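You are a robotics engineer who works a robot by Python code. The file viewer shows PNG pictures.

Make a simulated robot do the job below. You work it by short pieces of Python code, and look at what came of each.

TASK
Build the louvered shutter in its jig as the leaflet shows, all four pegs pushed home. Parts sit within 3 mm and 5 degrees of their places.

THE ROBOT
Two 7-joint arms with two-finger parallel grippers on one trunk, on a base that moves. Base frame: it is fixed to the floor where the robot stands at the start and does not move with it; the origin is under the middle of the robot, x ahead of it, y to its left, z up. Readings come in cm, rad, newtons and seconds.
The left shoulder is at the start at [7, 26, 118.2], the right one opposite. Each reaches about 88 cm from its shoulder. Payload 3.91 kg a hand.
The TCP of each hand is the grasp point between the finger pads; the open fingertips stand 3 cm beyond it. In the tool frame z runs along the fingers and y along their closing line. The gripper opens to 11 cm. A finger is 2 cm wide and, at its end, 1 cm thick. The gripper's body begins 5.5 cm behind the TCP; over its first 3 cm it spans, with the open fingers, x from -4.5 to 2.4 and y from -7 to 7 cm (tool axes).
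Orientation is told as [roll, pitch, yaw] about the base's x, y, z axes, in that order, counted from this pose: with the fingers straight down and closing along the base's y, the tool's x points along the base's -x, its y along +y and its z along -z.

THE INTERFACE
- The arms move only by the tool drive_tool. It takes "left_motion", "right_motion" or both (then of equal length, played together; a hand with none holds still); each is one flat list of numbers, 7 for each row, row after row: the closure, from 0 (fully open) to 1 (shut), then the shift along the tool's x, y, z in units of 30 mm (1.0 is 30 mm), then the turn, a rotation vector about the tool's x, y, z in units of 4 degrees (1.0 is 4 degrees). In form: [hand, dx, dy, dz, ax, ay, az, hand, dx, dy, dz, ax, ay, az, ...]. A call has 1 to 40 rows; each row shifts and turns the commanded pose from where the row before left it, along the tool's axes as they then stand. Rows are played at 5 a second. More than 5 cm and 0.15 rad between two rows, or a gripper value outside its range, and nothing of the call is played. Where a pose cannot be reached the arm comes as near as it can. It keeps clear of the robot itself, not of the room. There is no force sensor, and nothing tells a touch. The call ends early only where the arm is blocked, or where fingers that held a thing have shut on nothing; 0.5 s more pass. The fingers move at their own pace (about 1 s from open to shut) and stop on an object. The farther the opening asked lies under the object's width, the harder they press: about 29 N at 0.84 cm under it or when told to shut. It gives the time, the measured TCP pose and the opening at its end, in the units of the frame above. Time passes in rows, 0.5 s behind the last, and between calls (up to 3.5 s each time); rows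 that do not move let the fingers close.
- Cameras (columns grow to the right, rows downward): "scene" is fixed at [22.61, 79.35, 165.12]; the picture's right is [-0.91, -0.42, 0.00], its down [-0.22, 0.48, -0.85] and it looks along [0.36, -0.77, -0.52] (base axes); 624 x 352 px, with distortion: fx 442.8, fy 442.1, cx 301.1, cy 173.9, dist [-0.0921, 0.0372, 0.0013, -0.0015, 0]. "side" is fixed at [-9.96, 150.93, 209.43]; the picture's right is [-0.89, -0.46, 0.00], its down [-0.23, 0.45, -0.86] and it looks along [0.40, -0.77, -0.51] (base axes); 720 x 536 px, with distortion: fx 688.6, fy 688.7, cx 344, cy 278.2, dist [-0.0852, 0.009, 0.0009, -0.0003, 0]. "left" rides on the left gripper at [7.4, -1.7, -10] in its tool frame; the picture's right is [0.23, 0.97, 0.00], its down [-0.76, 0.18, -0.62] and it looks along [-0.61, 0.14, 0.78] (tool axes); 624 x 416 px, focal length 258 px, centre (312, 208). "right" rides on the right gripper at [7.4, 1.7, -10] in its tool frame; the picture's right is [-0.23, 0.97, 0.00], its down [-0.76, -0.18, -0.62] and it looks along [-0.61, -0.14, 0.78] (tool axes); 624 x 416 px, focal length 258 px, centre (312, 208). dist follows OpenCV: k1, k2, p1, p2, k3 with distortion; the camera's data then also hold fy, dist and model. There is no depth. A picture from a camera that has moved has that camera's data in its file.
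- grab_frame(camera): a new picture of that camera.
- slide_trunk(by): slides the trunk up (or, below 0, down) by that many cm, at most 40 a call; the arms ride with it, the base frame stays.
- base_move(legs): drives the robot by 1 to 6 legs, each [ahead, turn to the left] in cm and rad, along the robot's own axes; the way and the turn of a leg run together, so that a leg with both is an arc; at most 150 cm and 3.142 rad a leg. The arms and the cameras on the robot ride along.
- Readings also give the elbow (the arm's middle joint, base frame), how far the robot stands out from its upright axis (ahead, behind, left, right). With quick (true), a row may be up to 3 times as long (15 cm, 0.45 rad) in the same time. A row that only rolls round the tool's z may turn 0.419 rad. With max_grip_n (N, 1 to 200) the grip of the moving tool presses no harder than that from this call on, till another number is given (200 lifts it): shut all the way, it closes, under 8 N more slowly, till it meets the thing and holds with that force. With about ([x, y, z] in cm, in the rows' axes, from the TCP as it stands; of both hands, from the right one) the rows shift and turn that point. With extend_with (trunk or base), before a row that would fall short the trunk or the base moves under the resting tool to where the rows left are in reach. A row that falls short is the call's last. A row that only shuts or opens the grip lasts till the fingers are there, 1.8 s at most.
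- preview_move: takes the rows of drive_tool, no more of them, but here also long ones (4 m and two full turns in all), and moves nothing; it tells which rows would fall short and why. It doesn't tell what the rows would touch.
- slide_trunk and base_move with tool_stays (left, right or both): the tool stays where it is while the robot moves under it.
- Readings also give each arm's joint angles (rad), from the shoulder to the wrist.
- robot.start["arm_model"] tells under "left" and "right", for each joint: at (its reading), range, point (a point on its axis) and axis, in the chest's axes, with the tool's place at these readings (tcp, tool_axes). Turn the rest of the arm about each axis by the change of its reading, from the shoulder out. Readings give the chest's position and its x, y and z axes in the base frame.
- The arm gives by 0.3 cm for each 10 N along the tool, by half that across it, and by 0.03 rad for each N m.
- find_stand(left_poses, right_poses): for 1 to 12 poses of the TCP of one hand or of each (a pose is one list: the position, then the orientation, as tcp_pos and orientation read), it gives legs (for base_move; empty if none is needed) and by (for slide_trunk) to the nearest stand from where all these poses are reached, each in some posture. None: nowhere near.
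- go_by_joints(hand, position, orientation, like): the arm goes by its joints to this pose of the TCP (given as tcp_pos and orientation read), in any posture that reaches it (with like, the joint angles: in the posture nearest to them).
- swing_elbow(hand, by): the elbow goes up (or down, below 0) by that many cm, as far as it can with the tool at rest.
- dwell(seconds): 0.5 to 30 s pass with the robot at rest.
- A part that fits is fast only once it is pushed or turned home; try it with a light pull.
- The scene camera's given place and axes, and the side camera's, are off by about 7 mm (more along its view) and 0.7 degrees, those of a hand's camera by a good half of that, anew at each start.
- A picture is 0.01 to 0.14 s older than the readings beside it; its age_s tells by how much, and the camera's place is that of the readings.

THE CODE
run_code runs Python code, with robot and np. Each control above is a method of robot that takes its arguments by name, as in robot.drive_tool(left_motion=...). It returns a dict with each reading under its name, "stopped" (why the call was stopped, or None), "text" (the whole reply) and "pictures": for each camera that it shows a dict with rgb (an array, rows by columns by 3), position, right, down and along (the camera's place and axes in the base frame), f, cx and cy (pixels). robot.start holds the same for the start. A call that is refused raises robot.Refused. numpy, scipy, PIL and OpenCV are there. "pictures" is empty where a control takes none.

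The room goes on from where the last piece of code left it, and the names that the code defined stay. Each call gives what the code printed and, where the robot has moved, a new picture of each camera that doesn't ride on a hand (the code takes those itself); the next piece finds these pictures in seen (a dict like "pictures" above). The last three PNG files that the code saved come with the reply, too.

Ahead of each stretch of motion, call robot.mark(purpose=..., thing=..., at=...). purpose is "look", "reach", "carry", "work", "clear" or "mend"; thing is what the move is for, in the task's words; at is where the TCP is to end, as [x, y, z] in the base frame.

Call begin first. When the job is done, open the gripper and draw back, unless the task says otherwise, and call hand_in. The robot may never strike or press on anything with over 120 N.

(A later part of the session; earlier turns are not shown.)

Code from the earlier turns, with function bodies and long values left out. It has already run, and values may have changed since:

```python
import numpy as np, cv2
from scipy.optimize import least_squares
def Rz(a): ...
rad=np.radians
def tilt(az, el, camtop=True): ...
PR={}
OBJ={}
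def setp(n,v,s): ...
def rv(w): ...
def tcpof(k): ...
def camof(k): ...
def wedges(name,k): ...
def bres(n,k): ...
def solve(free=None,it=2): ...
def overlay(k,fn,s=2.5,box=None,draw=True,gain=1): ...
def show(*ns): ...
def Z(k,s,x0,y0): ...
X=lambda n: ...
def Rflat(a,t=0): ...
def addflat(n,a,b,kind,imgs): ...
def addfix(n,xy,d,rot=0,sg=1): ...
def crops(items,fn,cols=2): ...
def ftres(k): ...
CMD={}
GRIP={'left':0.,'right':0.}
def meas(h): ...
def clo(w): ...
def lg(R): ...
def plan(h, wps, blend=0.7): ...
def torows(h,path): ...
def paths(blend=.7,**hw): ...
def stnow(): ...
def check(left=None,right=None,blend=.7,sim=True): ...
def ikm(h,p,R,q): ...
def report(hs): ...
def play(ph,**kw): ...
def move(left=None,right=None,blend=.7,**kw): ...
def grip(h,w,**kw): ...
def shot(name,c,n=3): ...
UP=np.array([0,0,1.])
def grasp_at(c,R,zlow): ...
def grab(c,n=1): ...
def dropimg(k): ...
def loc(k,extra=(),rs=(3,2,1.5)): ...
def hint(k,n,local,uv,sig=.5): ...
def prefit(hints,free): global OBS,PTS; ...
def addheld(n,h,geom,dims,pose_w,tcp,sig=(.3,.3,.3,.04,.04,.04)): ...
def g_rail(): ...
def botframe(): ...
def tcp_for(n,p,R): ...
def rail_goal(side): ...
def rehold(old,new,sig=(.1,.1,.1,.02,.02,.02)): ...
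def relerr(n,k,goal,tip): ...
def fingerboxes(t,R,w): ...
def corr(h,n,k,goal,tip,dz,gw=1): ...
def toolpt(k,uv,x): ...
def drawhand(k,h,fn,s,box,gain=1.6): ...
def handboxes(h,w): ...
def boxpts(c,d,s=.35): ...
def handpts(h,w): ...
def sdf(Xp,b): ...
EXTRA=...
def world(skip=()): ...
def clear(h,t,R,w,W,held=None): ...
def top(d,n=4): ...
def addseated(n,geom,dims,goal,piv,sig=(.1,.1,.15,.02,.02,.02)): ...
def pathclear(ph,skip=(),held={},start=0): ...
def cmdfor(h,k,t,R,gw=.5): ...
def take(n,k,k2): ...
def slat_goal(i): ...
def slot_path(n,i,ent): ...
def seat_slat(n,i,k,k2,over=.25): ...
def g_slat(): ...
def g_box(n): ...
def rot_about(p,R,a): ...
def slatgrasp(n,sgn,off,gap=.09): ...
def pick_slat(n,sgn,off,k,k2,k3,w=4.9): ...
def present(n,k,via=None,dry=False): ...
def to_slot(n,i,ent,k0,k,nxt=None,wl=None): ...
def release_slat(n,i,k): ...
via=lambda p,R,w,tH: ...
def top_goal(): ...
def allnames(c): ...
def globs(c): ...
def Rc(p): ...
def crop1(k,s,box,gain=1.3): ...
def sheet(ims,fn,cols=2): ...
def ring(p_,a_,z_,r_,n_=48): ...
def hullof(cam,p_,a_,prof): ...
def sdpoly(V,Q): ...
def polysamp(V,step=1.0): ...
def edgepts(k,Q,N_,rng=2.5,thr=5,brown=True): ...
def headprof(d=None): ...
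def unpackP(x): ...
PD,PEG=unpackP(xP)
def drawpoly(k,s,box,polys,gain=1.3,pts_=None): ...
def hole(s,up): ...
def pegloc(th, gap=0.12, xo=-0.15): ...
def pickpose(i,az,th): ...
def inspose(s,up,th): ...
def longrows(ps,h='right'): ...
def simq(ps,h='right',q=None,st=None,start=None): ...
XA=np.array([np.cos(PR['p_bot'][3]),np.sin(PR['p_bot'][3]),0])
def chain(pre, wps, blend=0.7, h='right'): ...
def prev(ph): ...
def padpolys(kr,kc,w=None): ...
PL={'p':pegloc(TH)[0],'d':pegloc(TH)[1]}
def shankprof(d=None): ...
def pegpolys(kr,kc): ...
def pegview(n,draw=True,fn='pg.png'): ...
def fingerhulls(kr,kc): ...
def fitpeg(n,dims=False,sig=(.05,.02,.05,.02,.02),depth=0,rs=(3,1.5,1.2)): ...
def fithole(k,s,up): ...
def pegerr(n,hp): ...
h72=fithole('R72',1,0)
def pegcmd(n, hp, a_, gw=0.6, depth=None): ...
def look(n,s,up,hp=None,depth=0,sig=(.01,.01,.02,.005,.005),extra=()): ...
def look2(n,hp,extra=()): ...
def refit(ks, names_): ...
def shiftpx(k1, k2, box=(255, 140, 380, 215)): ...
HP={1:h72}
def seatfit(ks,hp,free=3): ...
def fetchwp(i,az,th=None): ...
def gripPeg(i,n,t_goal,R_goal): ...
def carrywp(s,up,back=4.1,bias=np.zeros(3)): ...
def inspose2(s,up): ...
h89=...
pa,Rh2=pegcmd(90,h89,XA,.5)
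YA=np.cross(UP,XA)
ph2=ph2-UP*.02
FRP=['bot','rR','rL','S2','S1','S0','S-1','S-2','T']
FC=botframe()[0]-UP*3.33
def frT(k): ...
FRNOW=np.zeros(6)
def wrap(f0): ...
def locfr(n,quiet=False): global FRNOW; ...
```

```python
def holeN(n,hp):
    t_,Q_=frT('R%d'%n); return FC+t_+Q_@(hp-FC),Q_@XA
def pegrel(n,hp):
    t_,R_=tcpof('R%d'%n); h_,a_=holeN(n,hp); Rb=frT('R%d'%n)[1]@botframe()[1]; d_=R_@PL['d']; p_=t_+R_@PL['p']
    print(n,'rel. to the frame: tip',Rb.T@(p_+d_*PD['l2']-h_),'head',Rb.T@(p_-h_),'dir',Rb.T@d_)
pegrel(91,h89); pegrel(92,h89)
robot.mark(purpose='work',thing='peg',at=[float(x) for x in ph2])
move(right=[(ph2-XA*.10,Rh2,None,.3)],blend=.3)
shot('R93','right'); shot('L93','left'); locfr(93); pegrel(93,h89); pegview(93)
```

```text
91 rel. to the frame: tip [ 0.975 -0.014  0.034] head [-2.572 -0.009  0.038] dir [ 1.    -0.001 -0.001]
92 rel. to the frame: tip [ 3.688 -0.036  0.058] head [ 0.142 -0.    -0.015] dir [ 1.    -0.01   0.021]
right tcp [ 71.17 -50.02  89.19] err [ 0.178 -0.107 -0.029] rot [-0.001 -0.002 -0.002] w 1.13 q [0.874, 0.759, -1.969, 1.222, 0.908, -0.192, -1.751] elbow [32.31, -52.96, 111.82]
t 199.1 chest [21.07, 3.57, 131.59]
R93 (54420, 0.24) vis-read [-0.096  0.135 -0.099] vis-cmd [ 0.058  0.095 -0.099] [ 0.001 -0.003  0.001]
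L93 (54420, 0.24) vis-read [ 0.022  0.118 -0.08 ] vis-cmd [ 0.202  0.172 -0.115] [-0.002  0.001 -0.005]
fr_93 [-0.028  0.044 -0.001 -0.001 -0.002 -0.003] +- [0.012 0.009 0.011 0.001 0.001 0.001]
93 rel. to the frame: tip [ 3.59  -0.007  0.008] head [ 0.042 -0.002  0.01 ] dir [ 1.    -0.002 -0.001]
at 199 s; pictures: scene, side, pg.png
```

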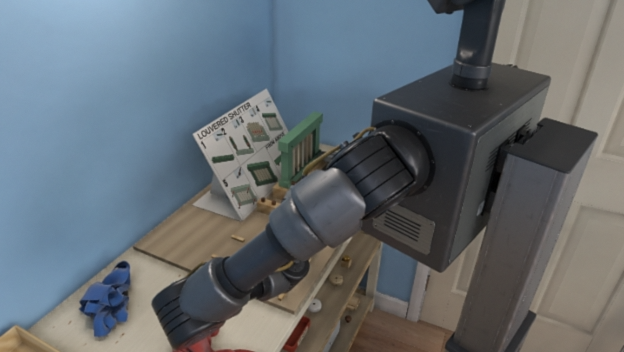

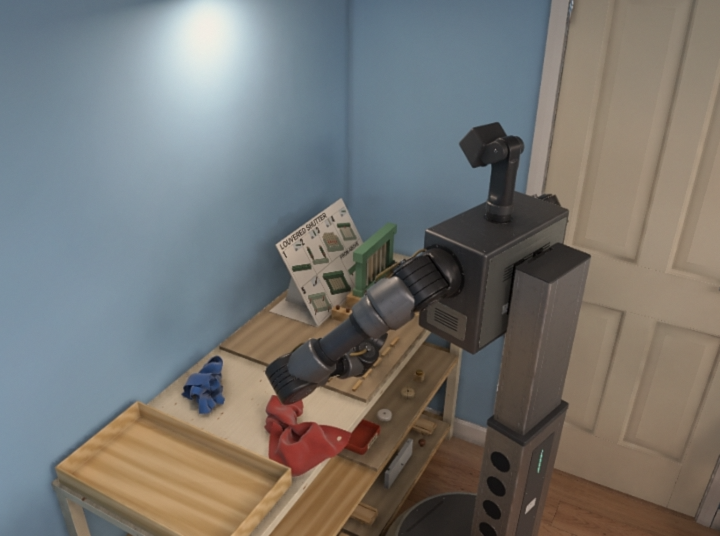

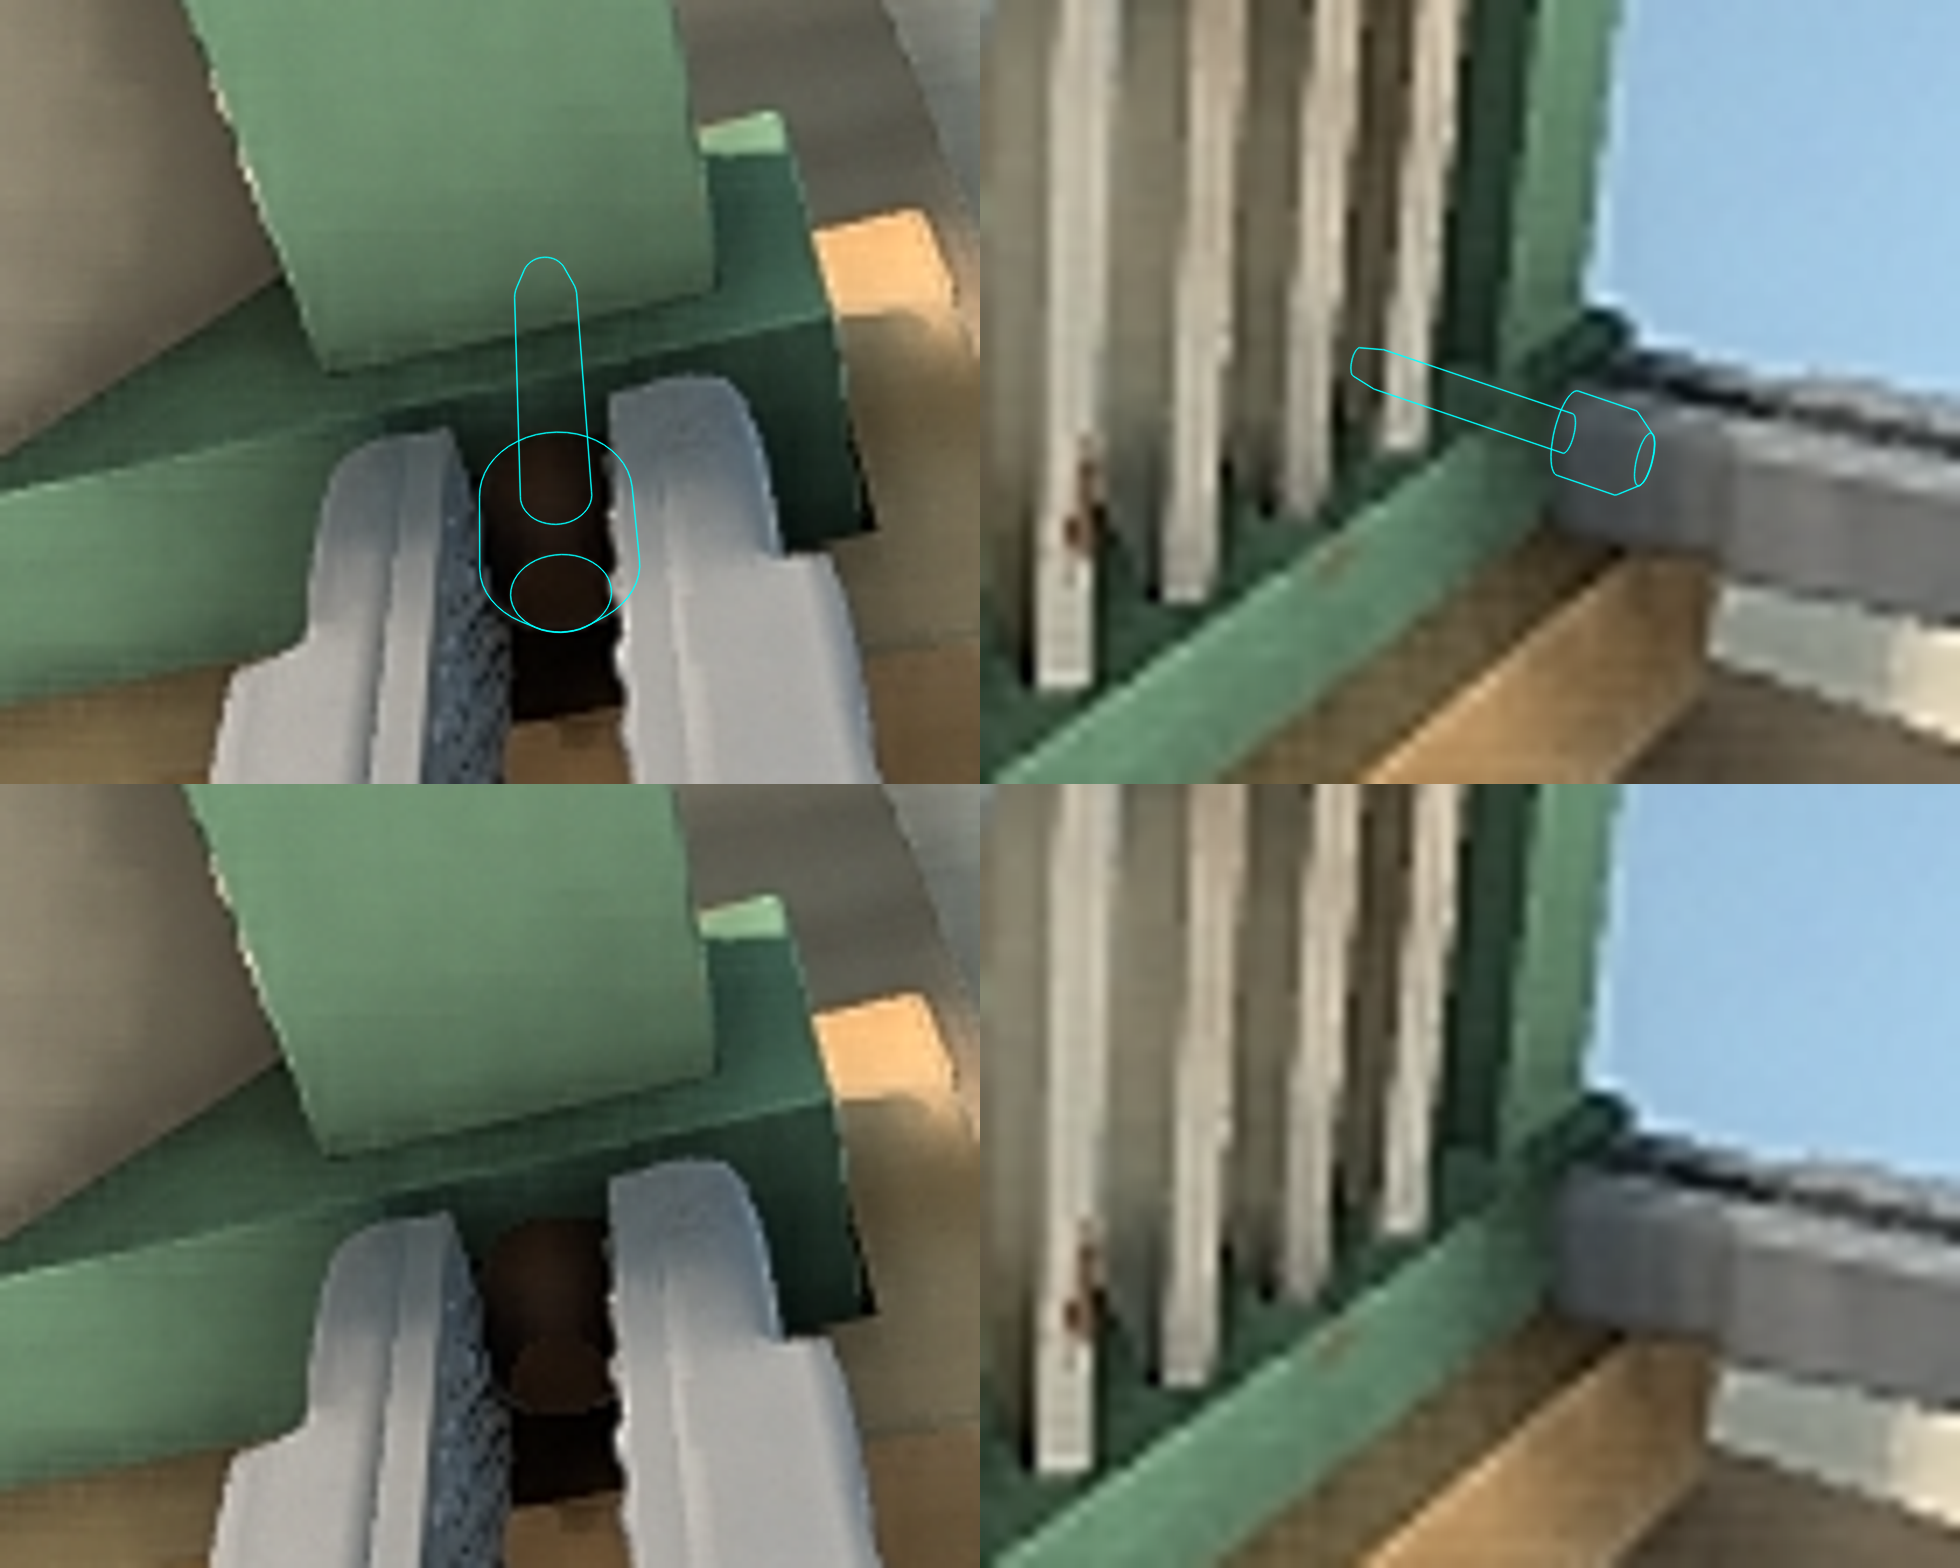

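```python
print(shiftpx('R92','R93'))
robot.mark(purpose='clear',thing='peg',at=[float(x) for x in ph2])
play({'right':[(ph2+XA*.16,Rh2,1.0),(ph2+XA*.16,Rh2,clo(2.5))]})
shot('R94','right'); shot('L94','left'); locfr(94)
HP[2]=h89; EXTRA['pin2']=[(h89-XA*.65,botframe()[1],np.array([1.3,1.3,1.3]))]
seatfit(['R94'],holeN(94,h89)[0]); seatfit(['R94','L94'],holeN(94,h72)[0])
def pegloc(th,gap=.19,xo=-.04):
    d_=np.array([np.sin(rad(th)),0,np.cos(rad(th))]); q_=np.array([xo,0,3.]); lead=np.array([1 if th>=0 else -1,0,3.])
    return q_+d_*((lead-q_)@d_+gap),d_
t3,R3_=pickpose(3,-5,0.)
p_,R_=CMD['right']; w_=lg(R3_@R_.T)
wp=[(p_-XA*2.8+UP*.15,R_,None,1.8),(np.array([66.5,-34,93.5]),rv(w_*.42)@R_,None,4.2),(np.array([68.5,-20,94.5]),rv(w_*.8)@R_,None,4.2),(t3+UP*3,R3_,None,3.5),(t3+UP*.6,R3_,None,1.5)]
ph=paths(right=wp)
for a in ph['right']: print(a[0],top(clear('right',a[0],a[1],2.5,world()))[:2])
pathclear(ph,start=2); check(right=wp)
sheet([drawpoly('R94',7,(235,100,375,212),[hullof(camof('R94'),holeN(94,h89)[0],-XA,headprof()[j:]) for j in (0,2)],2.2)],'pg.png',1)
```

```text
[array([0.02, 0.1 ]), array([-0.12, -0.52])]
right tcp [ 71.46 -49.99  89.19] err [ 0.208 -0.069 -0.029] rot [-0.001 -0.002 -0.001] w 2.56 q [0.876, 0.756, -1.967, 1.215, 0.901, -0.19, -1.745] elbow [32.42, -52.87, 112.09]
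t 200.0 chest [21.03, 3.61, 131.6]
R94 (55798, 0.239) vis-read [-0.105  0.09  -0.016] vis-cmd [0.007 0.057 0.016] [-0.    -0.003  0.001]
L94 (55798, 0.239) vis-read [ 0.026  0.098 -0.078] vis-cmd [ 0.16   0.153 -0.105] [-0.002  0.    -0.006]
fr_94 [ 0.001  0.039 -0.004 -0.002 -0.003 -0.001] +- [0.012 0.009 0.011 0.001 0.001 0.001]
seat ['R94'] [-0.224 -0.044  0.12 ] [123]
seat ['R94', 'L94'] [-0.041  0.01  -0.032] [118, 48]
[ 71.118 -49.917  89.226] [('bot', 0.22), ('jig', 0.28)]
[ 70.271 -49.862  89.279] [('jig', 0.33), ('pin2', 0.55)]
[ 68.991 -49.217  89.502] [('jig', 1.18), ('pin2', 1.18)]
[ 68.149 -46.979  90.111] [('pin2', 2.17), ('jig', 2.28)]
[ 67.711 -43.814  90.94 ] [('jig', 3.18), ('bot', 3.87)]
[ 67.31  -40.563  91.788] [('jig', 4.11), ('bot', 4.52)]
[ 66.938 -37.475  92.587] [('jig', 5.01), ('bot', 5.18)]
[ 66.725 -34.241  93.298] [('pin1', 5.52), ('S2', 5.62)]
[ 66.939 -31.044  93.699] [('pin1', 4.9), ('bot', 5.78)]
[ 67.376 -27.865  93.938] [('pin1', 4.82), ('T', 5.43)]
[ 67.831 -24.689  94.165] [('T', 3.79), ('pin1', 4.86)]
[ 68.473 -21.836  94.32 ] [('T', 2.39), ('rL', 4.17)]
[ 70.252 -19.69   94.168] [('T', 2.68), ('hold', 4.02)]
[ 73.102 -18.472  93.66 ] [('peg3', 2.54), ('T', 2.65)]
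[ 75.263 -17.754  92.805] [('peg3', 1.53), ('hold', 2.77)]
[ 75.85  -17.559  91.681] [('peg3', 0.65), ('hold', 1.67)]
[ 75.878 -17.55   90.942] [('peg3', 0.55), ('hold', 0.94)]
[ 75.878 -17.55   90.819] [('peg3', 0.55), ('hold', 0.81)]
right clear [('peg3', (0.55, 16)), ('hold', (0.81, 17)), ('pin2', (1.18, 2)), ('jig', (1.18, 2)), ('peg4', (2.1, 17))]
hands apart [36.1 36.1 35.4 32.8 29.5 26.2 23.  19.6 16.7 14.1 11.9  8.9  7.2  8.1 10.  10.6 10.6 10.6]
18 rows; every row is in reach
right 5 [ 67.3 -40.6  91.8] [ 0.95  0.9  -1.83  1.82  0.45 -0.64 -1.9 ] e0.000 m0.69 elbow [ 30. -56. 116.] wrist [ 44. -44. 102.]
right 11 [ 68.5 -21.8  94.3] [ 1.29  0.31 -1.58  1.74 -1.35 -0.6  -0.47] e0.000 m0.12 elbow [ 50. -43. 121.] wrist [ 63. -24. 119.]
right 17 [ 75.9 -17.5  90.8] [ 1.39 -0.11 -1.82  0.85 -1.28  0.02 -0.83] e0.000 m0.19 elbow [ 56. -28. 124.] wrist [ 76. -17. 118.]
at 200 s; pictures: scene, side, pg.png
```

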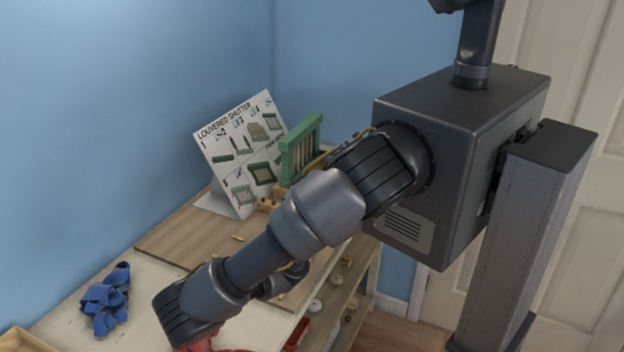

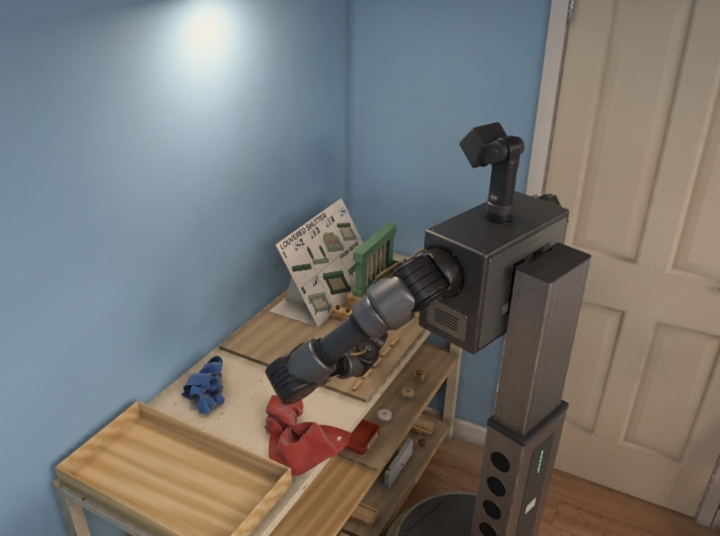

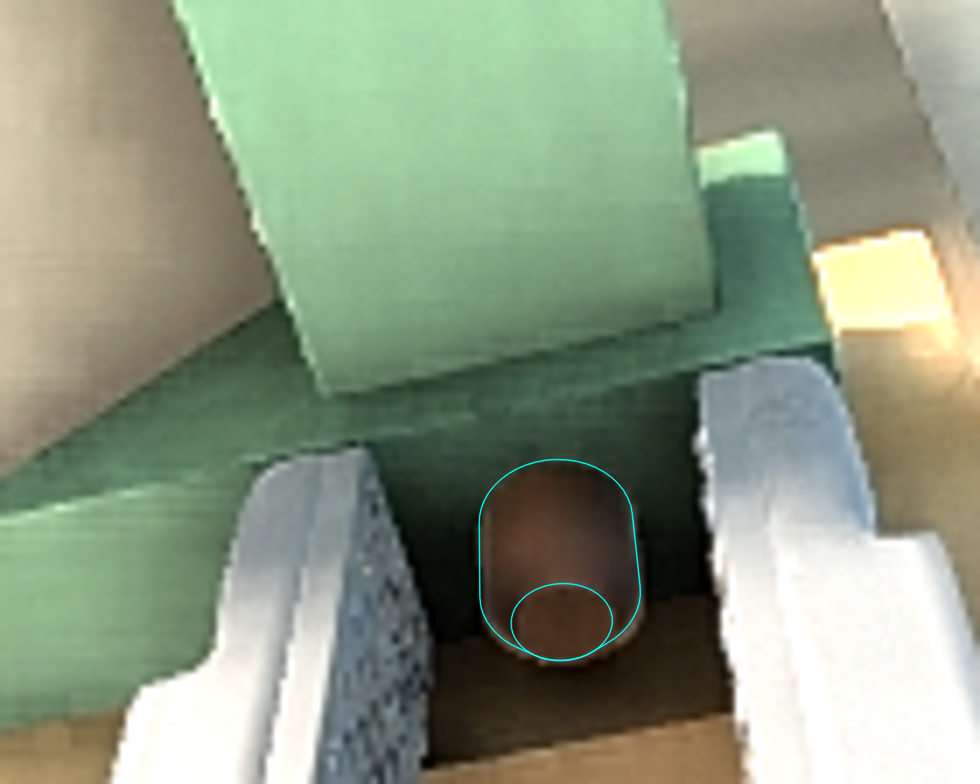

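```python
wp=[(p_-XA*2.8+UP*.15,R_,None,1.8),(np.array([66.5,-34,93.5]),rv(w_*.42)@R_,None,4.2),(np.array([68.5,-20,94.7]),rv(w_*.8)@R_,None,4.2),(t3+UP*3.6,R3_,None,3.5),(t3+UP*.6,R3_,None,1.3)]
robot.mark(purpose='reach',thing='peg',at=[float(x) for x in t3])
move(right=wp)
shot('R95','right'); shot('L95','left'); locfr(95)
def pegtop(k,i):
    c=camof(k); x=np.zeros(2); f_=lambda x,j:hullof(c,PEG[i]+[x[0],x[1],0],UP,headprof()[j:])
    for rg in (3,1.5):
        ob=[(j,edgepts(k,*polysamp(f_(x,j),.7),rng=rg,thr=3,brown=False)[0]) for j in (0,2)]
        x=least_squares(lambda x:np.concatenate([sdpoly(f_(x,j),M) for j,M in ob]),x+1e-4,loss='soft_l1',f_scale=.3).x
    print('peg',i,'offset',x); return PEG[i]+[x[0],x[1],0]
PEG[3]=pegtop('R95',3)
t_,R_=tcpof('R95'); print(R_.T@(PEG[3]-t_))
sheet([drawpoly('R95',7,(235,100,375,212),[hullof(camof('R95'),PEG[i],UP,headprof()[j:]) for i in (3,4) for j in (0,2)]),crop1('L95',1.6,(0,0,624,416))],'pg.png')
```

```text
right tcp [ 75.86 -17.51  90.73] err [-0.018  0.04  -0.089] rot [-0.003  0.    -0.002] w 2.56 q [1.422, -0.119, -1.925, 0.873, -1.22, 0.096, -0.775] elbow [56.49, -28.1, 125.18]
t 204.3 chest [20.97, 3.66, 131.77]
R95 (56846, 0.239) vis-read [0.064 0.037 0.069] vis-cmd [0.058 0.153 0.034] [-0.003 -0.001 -0.003]
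L95 (56846, 0.239) vis-read [-0.007  0.068  0.01 ] vis-cmd [ 0.118  0.166 -0.081] [-0.002  0.001 -0.005]
fr_95 [ 0.03   0.011 -0.007 -0.001 -0.001  0.   ] +- [0.01  0.009 0.012 0.001 0.001 0.001]
peg 3 offset [-0.018  0.014]
[-0.11   0.133  3.824]
at 204 s; pictures: scene, side, pg.png
```

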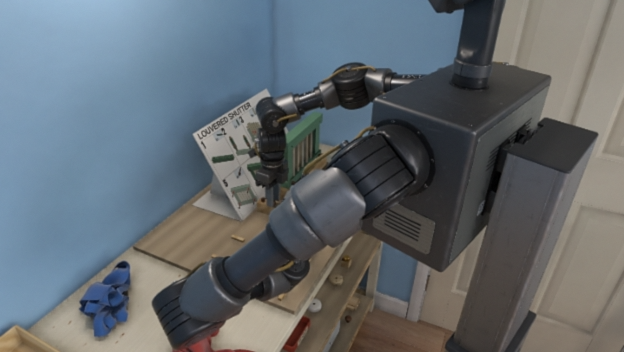

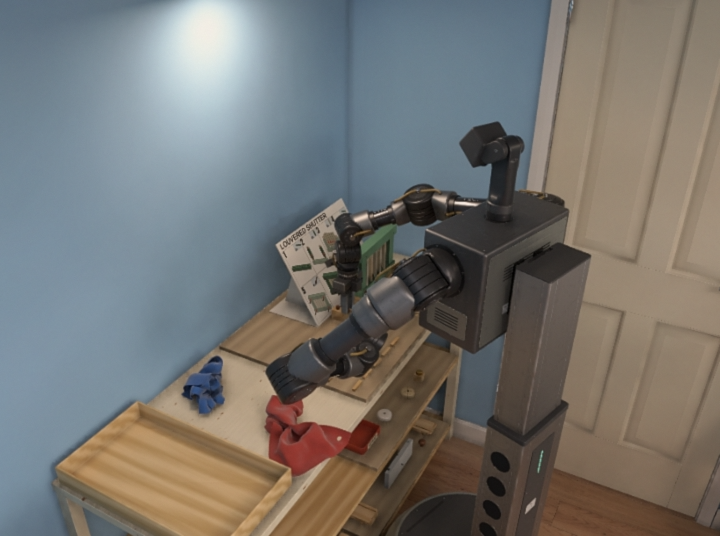

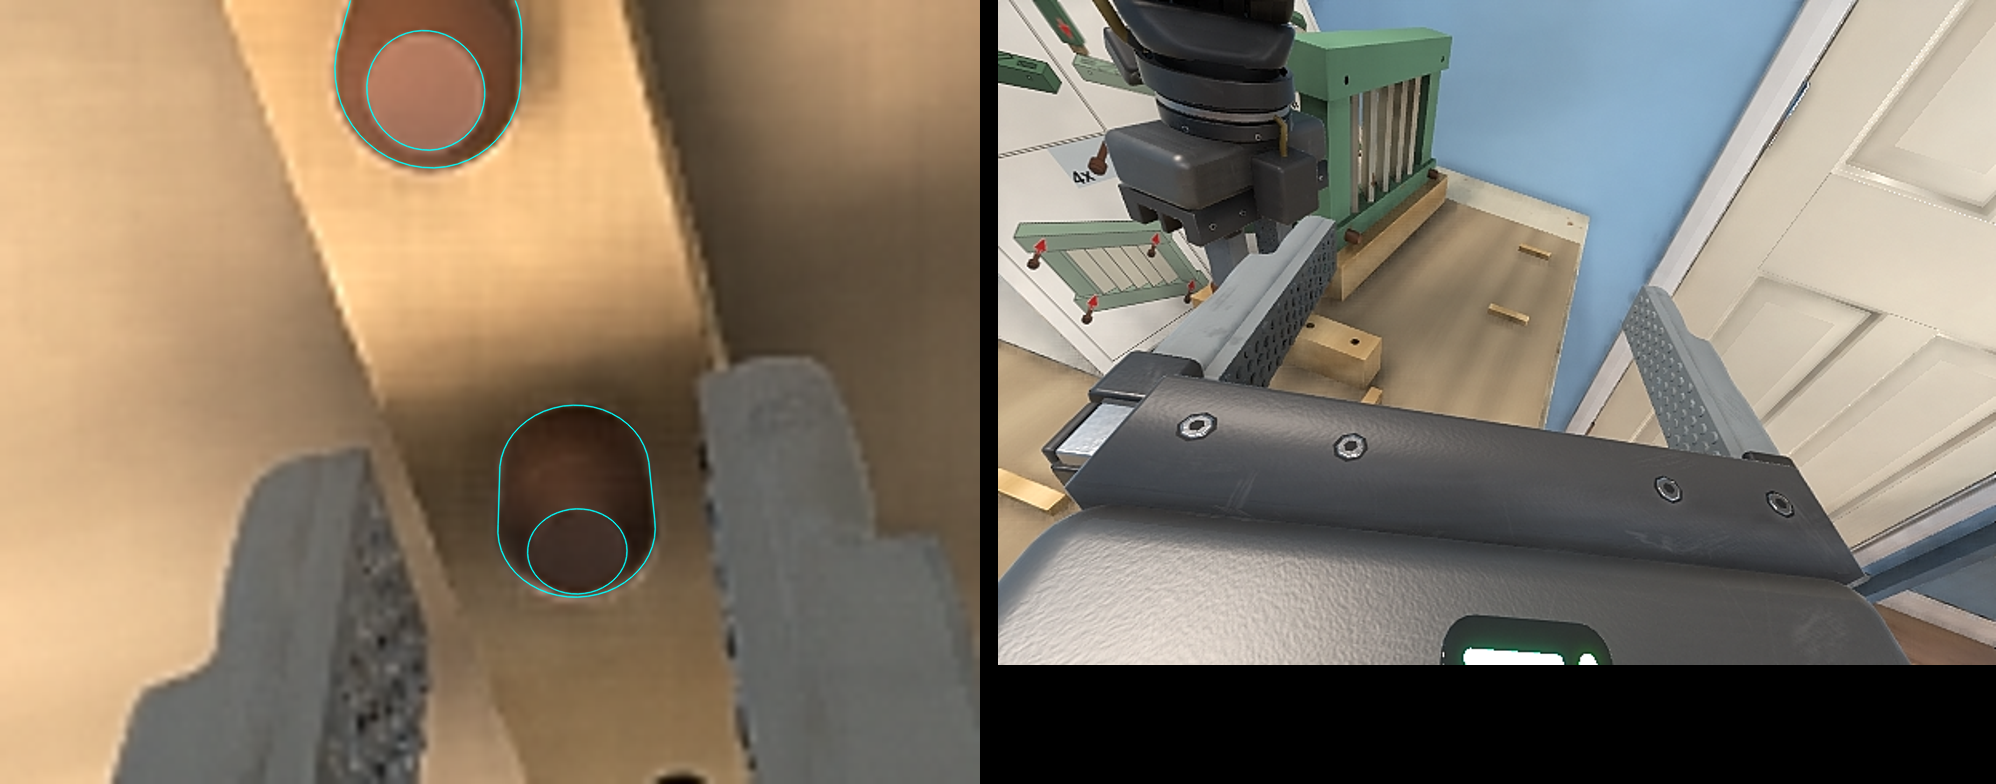

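```python
t3,R3_=pickpose(3,-5,0.)
gripPeg(3,95,t3+UP*.04+YA*.03,R3_)
print(OBJ['rL']['pose'](None),OBJ['rL']['geom']()[1])
pb,Rb=botframe()
RL_=tilt(-90+np.degrees(PR['p_bot'][3]),8)
railc=pb+Rb@[0,10.49,0]; tL=railc+UP*8.3-RL_[:,2]*2.0
print(tL,top(clear('left',tL,RL_,4.6,world())),top(clear('left',tL,RL_,2.8,world())))
p_,R_=CMD['right']; ti,Ri=inspose2(1,1); w_=lg(Ri@R_.T); th_=ti-XA*4.05
wpR=[(p_+UP*5,R_,None,1.8),(np.array([69.5,-19.5,97.5]),rv(w_*.25)@R_,None,4),(np.array([66,-25.5,101]),rv(w_*.62)@R_,None,4),(th_-XA*1.6+UP*.2,rv(w_*.96)@R_,None,3.5),(th_,Ri,None,1.0)]
pl,Rl=CMD['left']; wl=lg(RL_@Rl.T)
wpL=[(np.array([72,-11.5,100.5]),rv(wl*.7)@Rl,6.5,4),(tL-RL_[:,2]*6.5,RL_,5,3.5),(tL,RL_,5,2)]
a_=list(paths(right=wpR)['right']); b_=list(paths(left=wpL)['left']); print(len(a_),len(b_))
def merge(a_,b_,da=0,db=0):
    a_=[(*CMD['right'],GRIP['right'])]*da+list(a_); b_=[(*CMD['left'],GRIP['left'])]*db+list(b_); n_=max(len(a_),len(b_))
    return {'right':a_+[a_[-1]]*(n_-len(a_)),'left':b_+[b_[-1]]*(n_-len(b_))}
ph=merge(a_,b_,0,12)
for a,b2 in zip(ph['right'],ph['left']): print(a[0],b2[0])
pathclear(ph,held={'right':'pegH'},start=4); prev(ph)
simq([w[:2] for w in wpR]); simq([w[:2] for w in wpL],'left')
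```

```text
right tcp [ 75.91 -17.66  90.23] err [ 0.108 -0.002  0.005] rot [-0.005 -0.    -0.004] w 1.18 q [1.414, -0.124, -1.934, 0.855, -1.211, 0.098, -0.784] elbow [56.06, -28.08, 124.62]
t 205.9 chest [20.97, 3.66, 131.77]
R96 (1607, 0.243) vis-read [0.042 0.088 0.057] vis-cmd [0.151 0.15  0.073] [-0.006 -0.002 -0.005]
L96 (1607, 0.243) vis-read [-0.021  0.075  0.034] vis-cmd [ 0.119  0.173 -0.051] [-0.001  0.001 -0.005]
{'p': array([-0.136,  0.022,  3.269]), 'd': array([-0.002, -0.004,  1.   ])}
(array([ 76.914, -29.025,  95.346]), array([[-1.   , -0.026,  0.001],
       [ 0.026, -1.   ,  0.002],
       [ 0.001,  0.002,  1.   ]])) [(array([0., 0., 0.]), (np.float64(2.373832276502524), np.float64(3.3499842937197735), np.float64(10.93457425264636))), (array([ 0.   ,  0.   , -6.542]), (np.float64(1.2893637957041657), np.float64(2.3936479135650606), np.float64(2.1493690375270815))), (array([ 0.   ,  0.   , -6.671]), (np.float64(0.7742353079271862), np.float64(1.878519425788081), np.float64(2.4069332814155713))), (array([0.   , 0.   , 6.542]), (np.float64(1.2893637957041657), np.float64(2.3936479135650606), np.float64(2.1493690375270815))), (array([0.   , 0.   , 6.671]), (np.float64(0.7742353079271862), np.float64(1.878519425788081), np.float64(2.4069332814155713)))]
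[ 76.954 -27.064  98.422] [('rL', 1.08), ('T', 1.31), ('S2', 1.72), ('S1', 4.61)] [('rL', 0.18), ('T', 1.2), ('S2', 1.22), ('S1', 4.44)]
20 14
[ 75.802 -17.658  90.341] [ 57.5  -5.5 102.5]
[ 75.802 -17.658  91.154] [ 57.5  -5.5 102.5]
[ 75.801 -17.659  92.674] [ 57.5  -5.5 102.5]
[ 75.592 -17.72   94.361] [ 57.5  -5.5 102.5]
[ 74.577 -18.016  95.53 ] [ 57.5  -5.5 102.5]
[ 72.718 -18.56   96.338] [ 57.5  -5.5 102.5]
[ 70.873 -19.157  97.03 ] [ 57.5  -5.5 102.5]
[ 69.389 -20.042  97.769] [ 57.5  -5.5 102.5]
[ 68.52  -21.187  98.483] [ 57.5  -5.5 102.5]
[ 67.799 -22.416  99.201] [ 57.5  -5.5 102.5]
[ 67.045 -23.71   99.956] [ 57.5  -5.5 102.5]
[ 66.407 -24.887 100.629] [ 57.5  -5.5 102.5]
[ 66.082 -25.892 101.145] [ 57.737  -5.598 102.467]
[ 66.071 -26.647 101.47 ] [ 59.262  -6.229 102.257]
[ 66.118 -27.403 101.779] [ 62.311  -7.491 101.836]
[ 66.194 -28.097 102.059] [ 65.786  -8.929 101.357]
[ 66.569 -28.6   102.217] [ 69.192 -10.43  100.881]
[ 67.262 -28.746 102.183] [ 72.012 -12.383 100.44 ]
[ 67.727 -28.765 102.127] [ 73.872 -14.861 100.071]
[ 67.799 -28.767 102.118] [ 75.482 -17.707  99.702]
[ 67.799 -28.767 102.118] [ 76.678 -20.332  99.359]
[ 67.799 -28.767 102.118] [ 77.061 -22.474  99.066]
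[ 67.799 -28.767 102.118] [ 77.037 -24.371  98.8  ]
[ 67.799 -28.767 102.118] [ 76.985 -26.044  98.565]
[ 67.799 -28.767 102.118] [ 76.958 -26.916  98.442]
[ 67.799 -28.767 102.118] [ 76.954 -27.064  98.422]
right clear [('T', (0.49, 19)), ('rL', (1.38, 19)), ('hold', (1.68, 4)), ('S2', (2.38, 19)), ('peg4', (3.73, 4))]
left clear [('rL', (1.28, 24)), ('T', (1.4, 23)), ('S2', (1.85, 25)), ('S1', (4.67, 25)), ('leaf', (5.94, 21))]
hands apart [10.5 10.7 10.6 10.4  9.3  7.6  6.9  7.2  8.3  9.6 10.1 10.4 10.8 10.6 10.2  9.9  9.9  9.7  8.8  6.6  4.6  3.5  2.6  2.4  2.4  2.4]
every row is in reach
    [ 75.8 -17.7  95.2] [ 1.54 -0.09 -1.97  1.01 -1.21  0.18 -0.68] e0.000 m0.25 elb [ 57. -29. 129.] wr [ 75. -17. 122.]
    [ 69.5 -19.5  97.5] [ 1.55  0.22 -1.89  1.79 -1.14 -0.46 -0.29] e0.000 m0.30 elb [ 53. -40. 130.] wr [ 63. -20. 123.]
    [ 66.  -25.5 101. ] [ 0.89  0.69 -1.37  2.21 -0.35 -1.26 -1.52] e0.000 m0.31 elb [ 35. -52. 113.] wr [ 48. -32. 113.]
    [ 66.2 -28.7 102.3] [ 0.46  0.67 -1.34  2.08  0.92 -0.55 -2.76] e0.000 m0.24 elb [ 26. -48. 104.] wr [ 40. -29. 100.]
    [ 67.8 -28.8 102.1] [ 0.5   0.64 -1.38  2.    0.94 -0.47 -2.71] e0.000 m0.29 elb [ 28. -48. 104.] wr [ 42. -29.  99.]
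    [ 72.  -11.5 100.5] [ 0.88  0.63 -1.52  1.74  0.1   0.1  -2.19] e0.000 m0.33 elb [ 66.  37. 111.] wr [ 70.  15. 104.]
    [ 77.2 -20.6  99.3] [ 1.03  0.36 -1.61  1.31  0.07  0.29 -2.06] e0.000 m0.76 elb [ 69.  26. 113.] wr [ 76.   5. 104.]
    [ 77.  -27.1  98.4] [ 1.05  0.18 -1.64  1.09  0.1   0.32 -2.03] e0.000 m0.58 elb [ 68.  19. 113.] wr [ 76.  -1. 103.]
at 206 s; pictures: scene, side, pg.png
```

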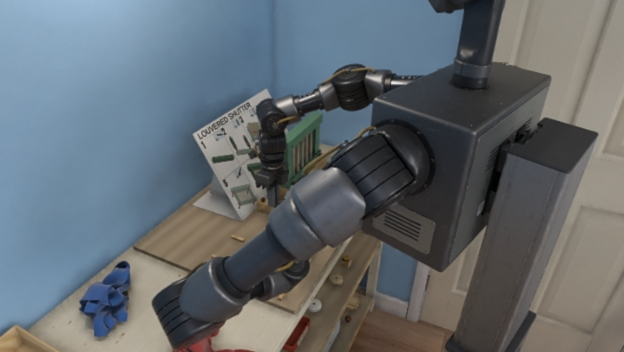

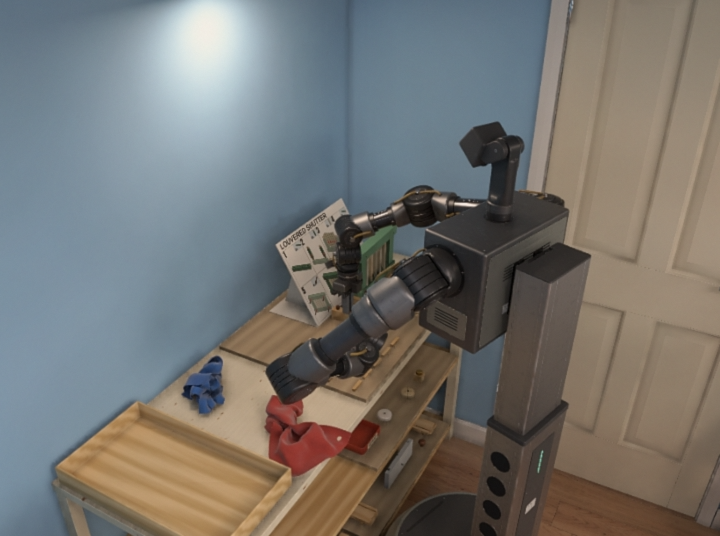

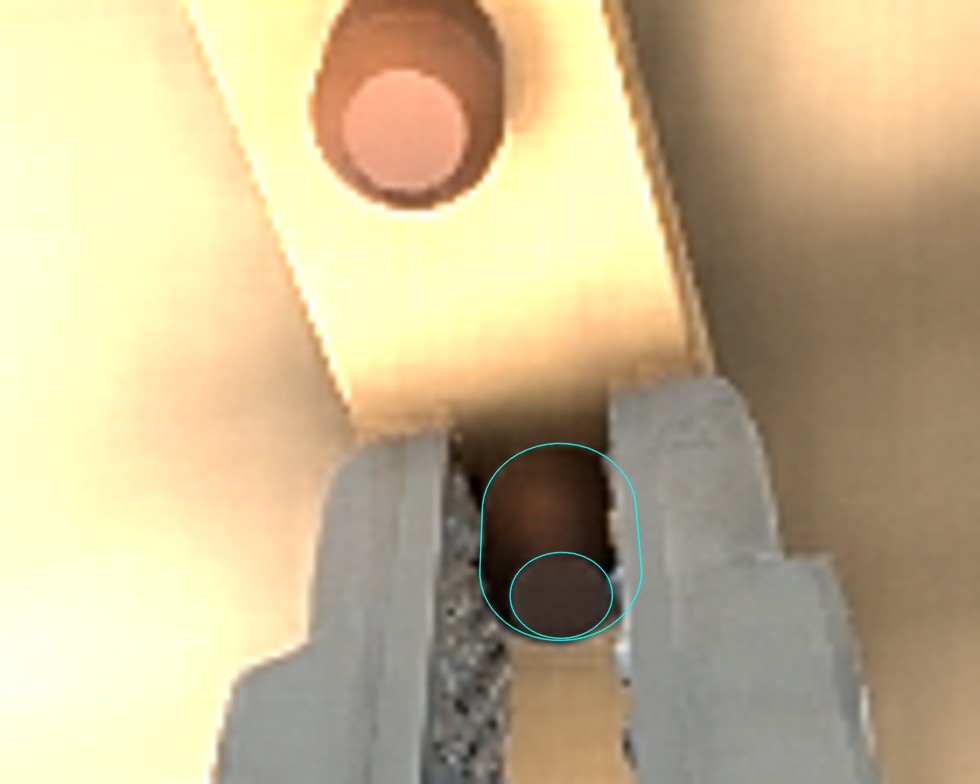

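```python
tL=railc+UP*7.6-RL_[:,2]*2.0; bL=np.array([.1,.15,-.05])
wpL=[(np.array([72,-11.5,100.2]),rv(wl*.7)@Rl,6.5,4),(tL-bL-RL_[:,2]*6.5,RL_,4.6,3.5),(tL-bL,RL_,4.6,2)]
ph=merge(paths(right=wpR)['right'],paths(left=wpL)['left'],0,10)
c_=pathclear(ph,held={'right':'pegH'},start=4)
ext={'right':ph['right']+[(ti-XA*2,Ri,1.),(ti+XA*.3,Ri,1.)],'left':ph['left']+[ph['left'][-1]]*2}; prev(ext)
if c_['hands']>2 and c_['left']>.8:
    robot.mark(purpose='carry',thing='peg',at=[float(x) for x in ti])
    play(ph)
    shot('R97','right'); shot('L97','left'); locfr(97)
    fitpeg(97,False,(.04,.015,.03,.012,.012)); h97=fithole('R97',1,1); pegerr(97,h97); pegview(97)
    crops([('R97',1.5,(0,0,624,416),True,1.2),('L97',1.5,(0,0,624,416),True,1.2)],'a.png',2)
```

```text
right clear [('T', (0.49, 19)), ('rL', (1.38, 19)), ('hold', (1.68, 4)), ('S2', (2.38, 19)), ('peg4', (3.73, 4))]
left clear [('rL', (0.99, 23)), ('S2', (1.66, 23)), ('T', (1.88, 23)), ('S1', (4.49, 23)), ('leaf', (6.05, 19))]
hands apart [10.5 10.7 10.6 10.4  9.3  7.6  6.9  7.2  8.3  9.6  9.9  9.3  8.8  8.5  9.  10.   9.   6.6  4.8  3.8  3.1  3.   3.   3. ]
every row is in reach
right tcp [ 67.83 -28.72 102.15] err [0.031 0.047 0.032] rot [-0.002  0.003  0.002] w 1.17 q [0.328, 0.592, -1.105, 2.012, 0.749, -0.438, -2.779] elbow [24.46, -45.05, 100.83]
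left tcp [ 76.92 -27.2   97.66] err [ 0.066  0.014 -0.112] rot [-0.004  0.001  0.002] w 4.79 q [1.038, 0.166, -1.66, 1.075, 0.126, 0.333, -2.021] elbow [67.55, 18.56, 112.34]
t 213.8 chest [20.96, 3.65, 131.77]
R97 (58497, 0.24) vis-read [-0.127 -0.077 -0.097] vis-cmd [-0.156  0.032 -0.033] [0.    0.002 0.   ]
L97 (58497, 0.24) vis-read [0.021 0.107 0.016] vis-cmd [ 0.004  0.143 -0.108] [-0.003  0.004 -0.001]
fr_97 [ 0.005 -0.008  0.017  0.002  0.002  0.001] +- [0.01  0.014 0.011 0.001 0.001 0.001]
peg {'p': array([-0.103, -0.021,  3.203]), 'd': array([ 0.018, -0.005,  1.   ])} [36, 43, 115] 0.12175503093192219 
hole R97 dy dz r [-0.008 -0.014  0.297]
tip [-0.74   0.126 -0.019] head [-4.287  0.107 -0.05 ] dir [1.    0.005 0.009]
at 214 s; pictures: scene, side, pg.png, a.png
```

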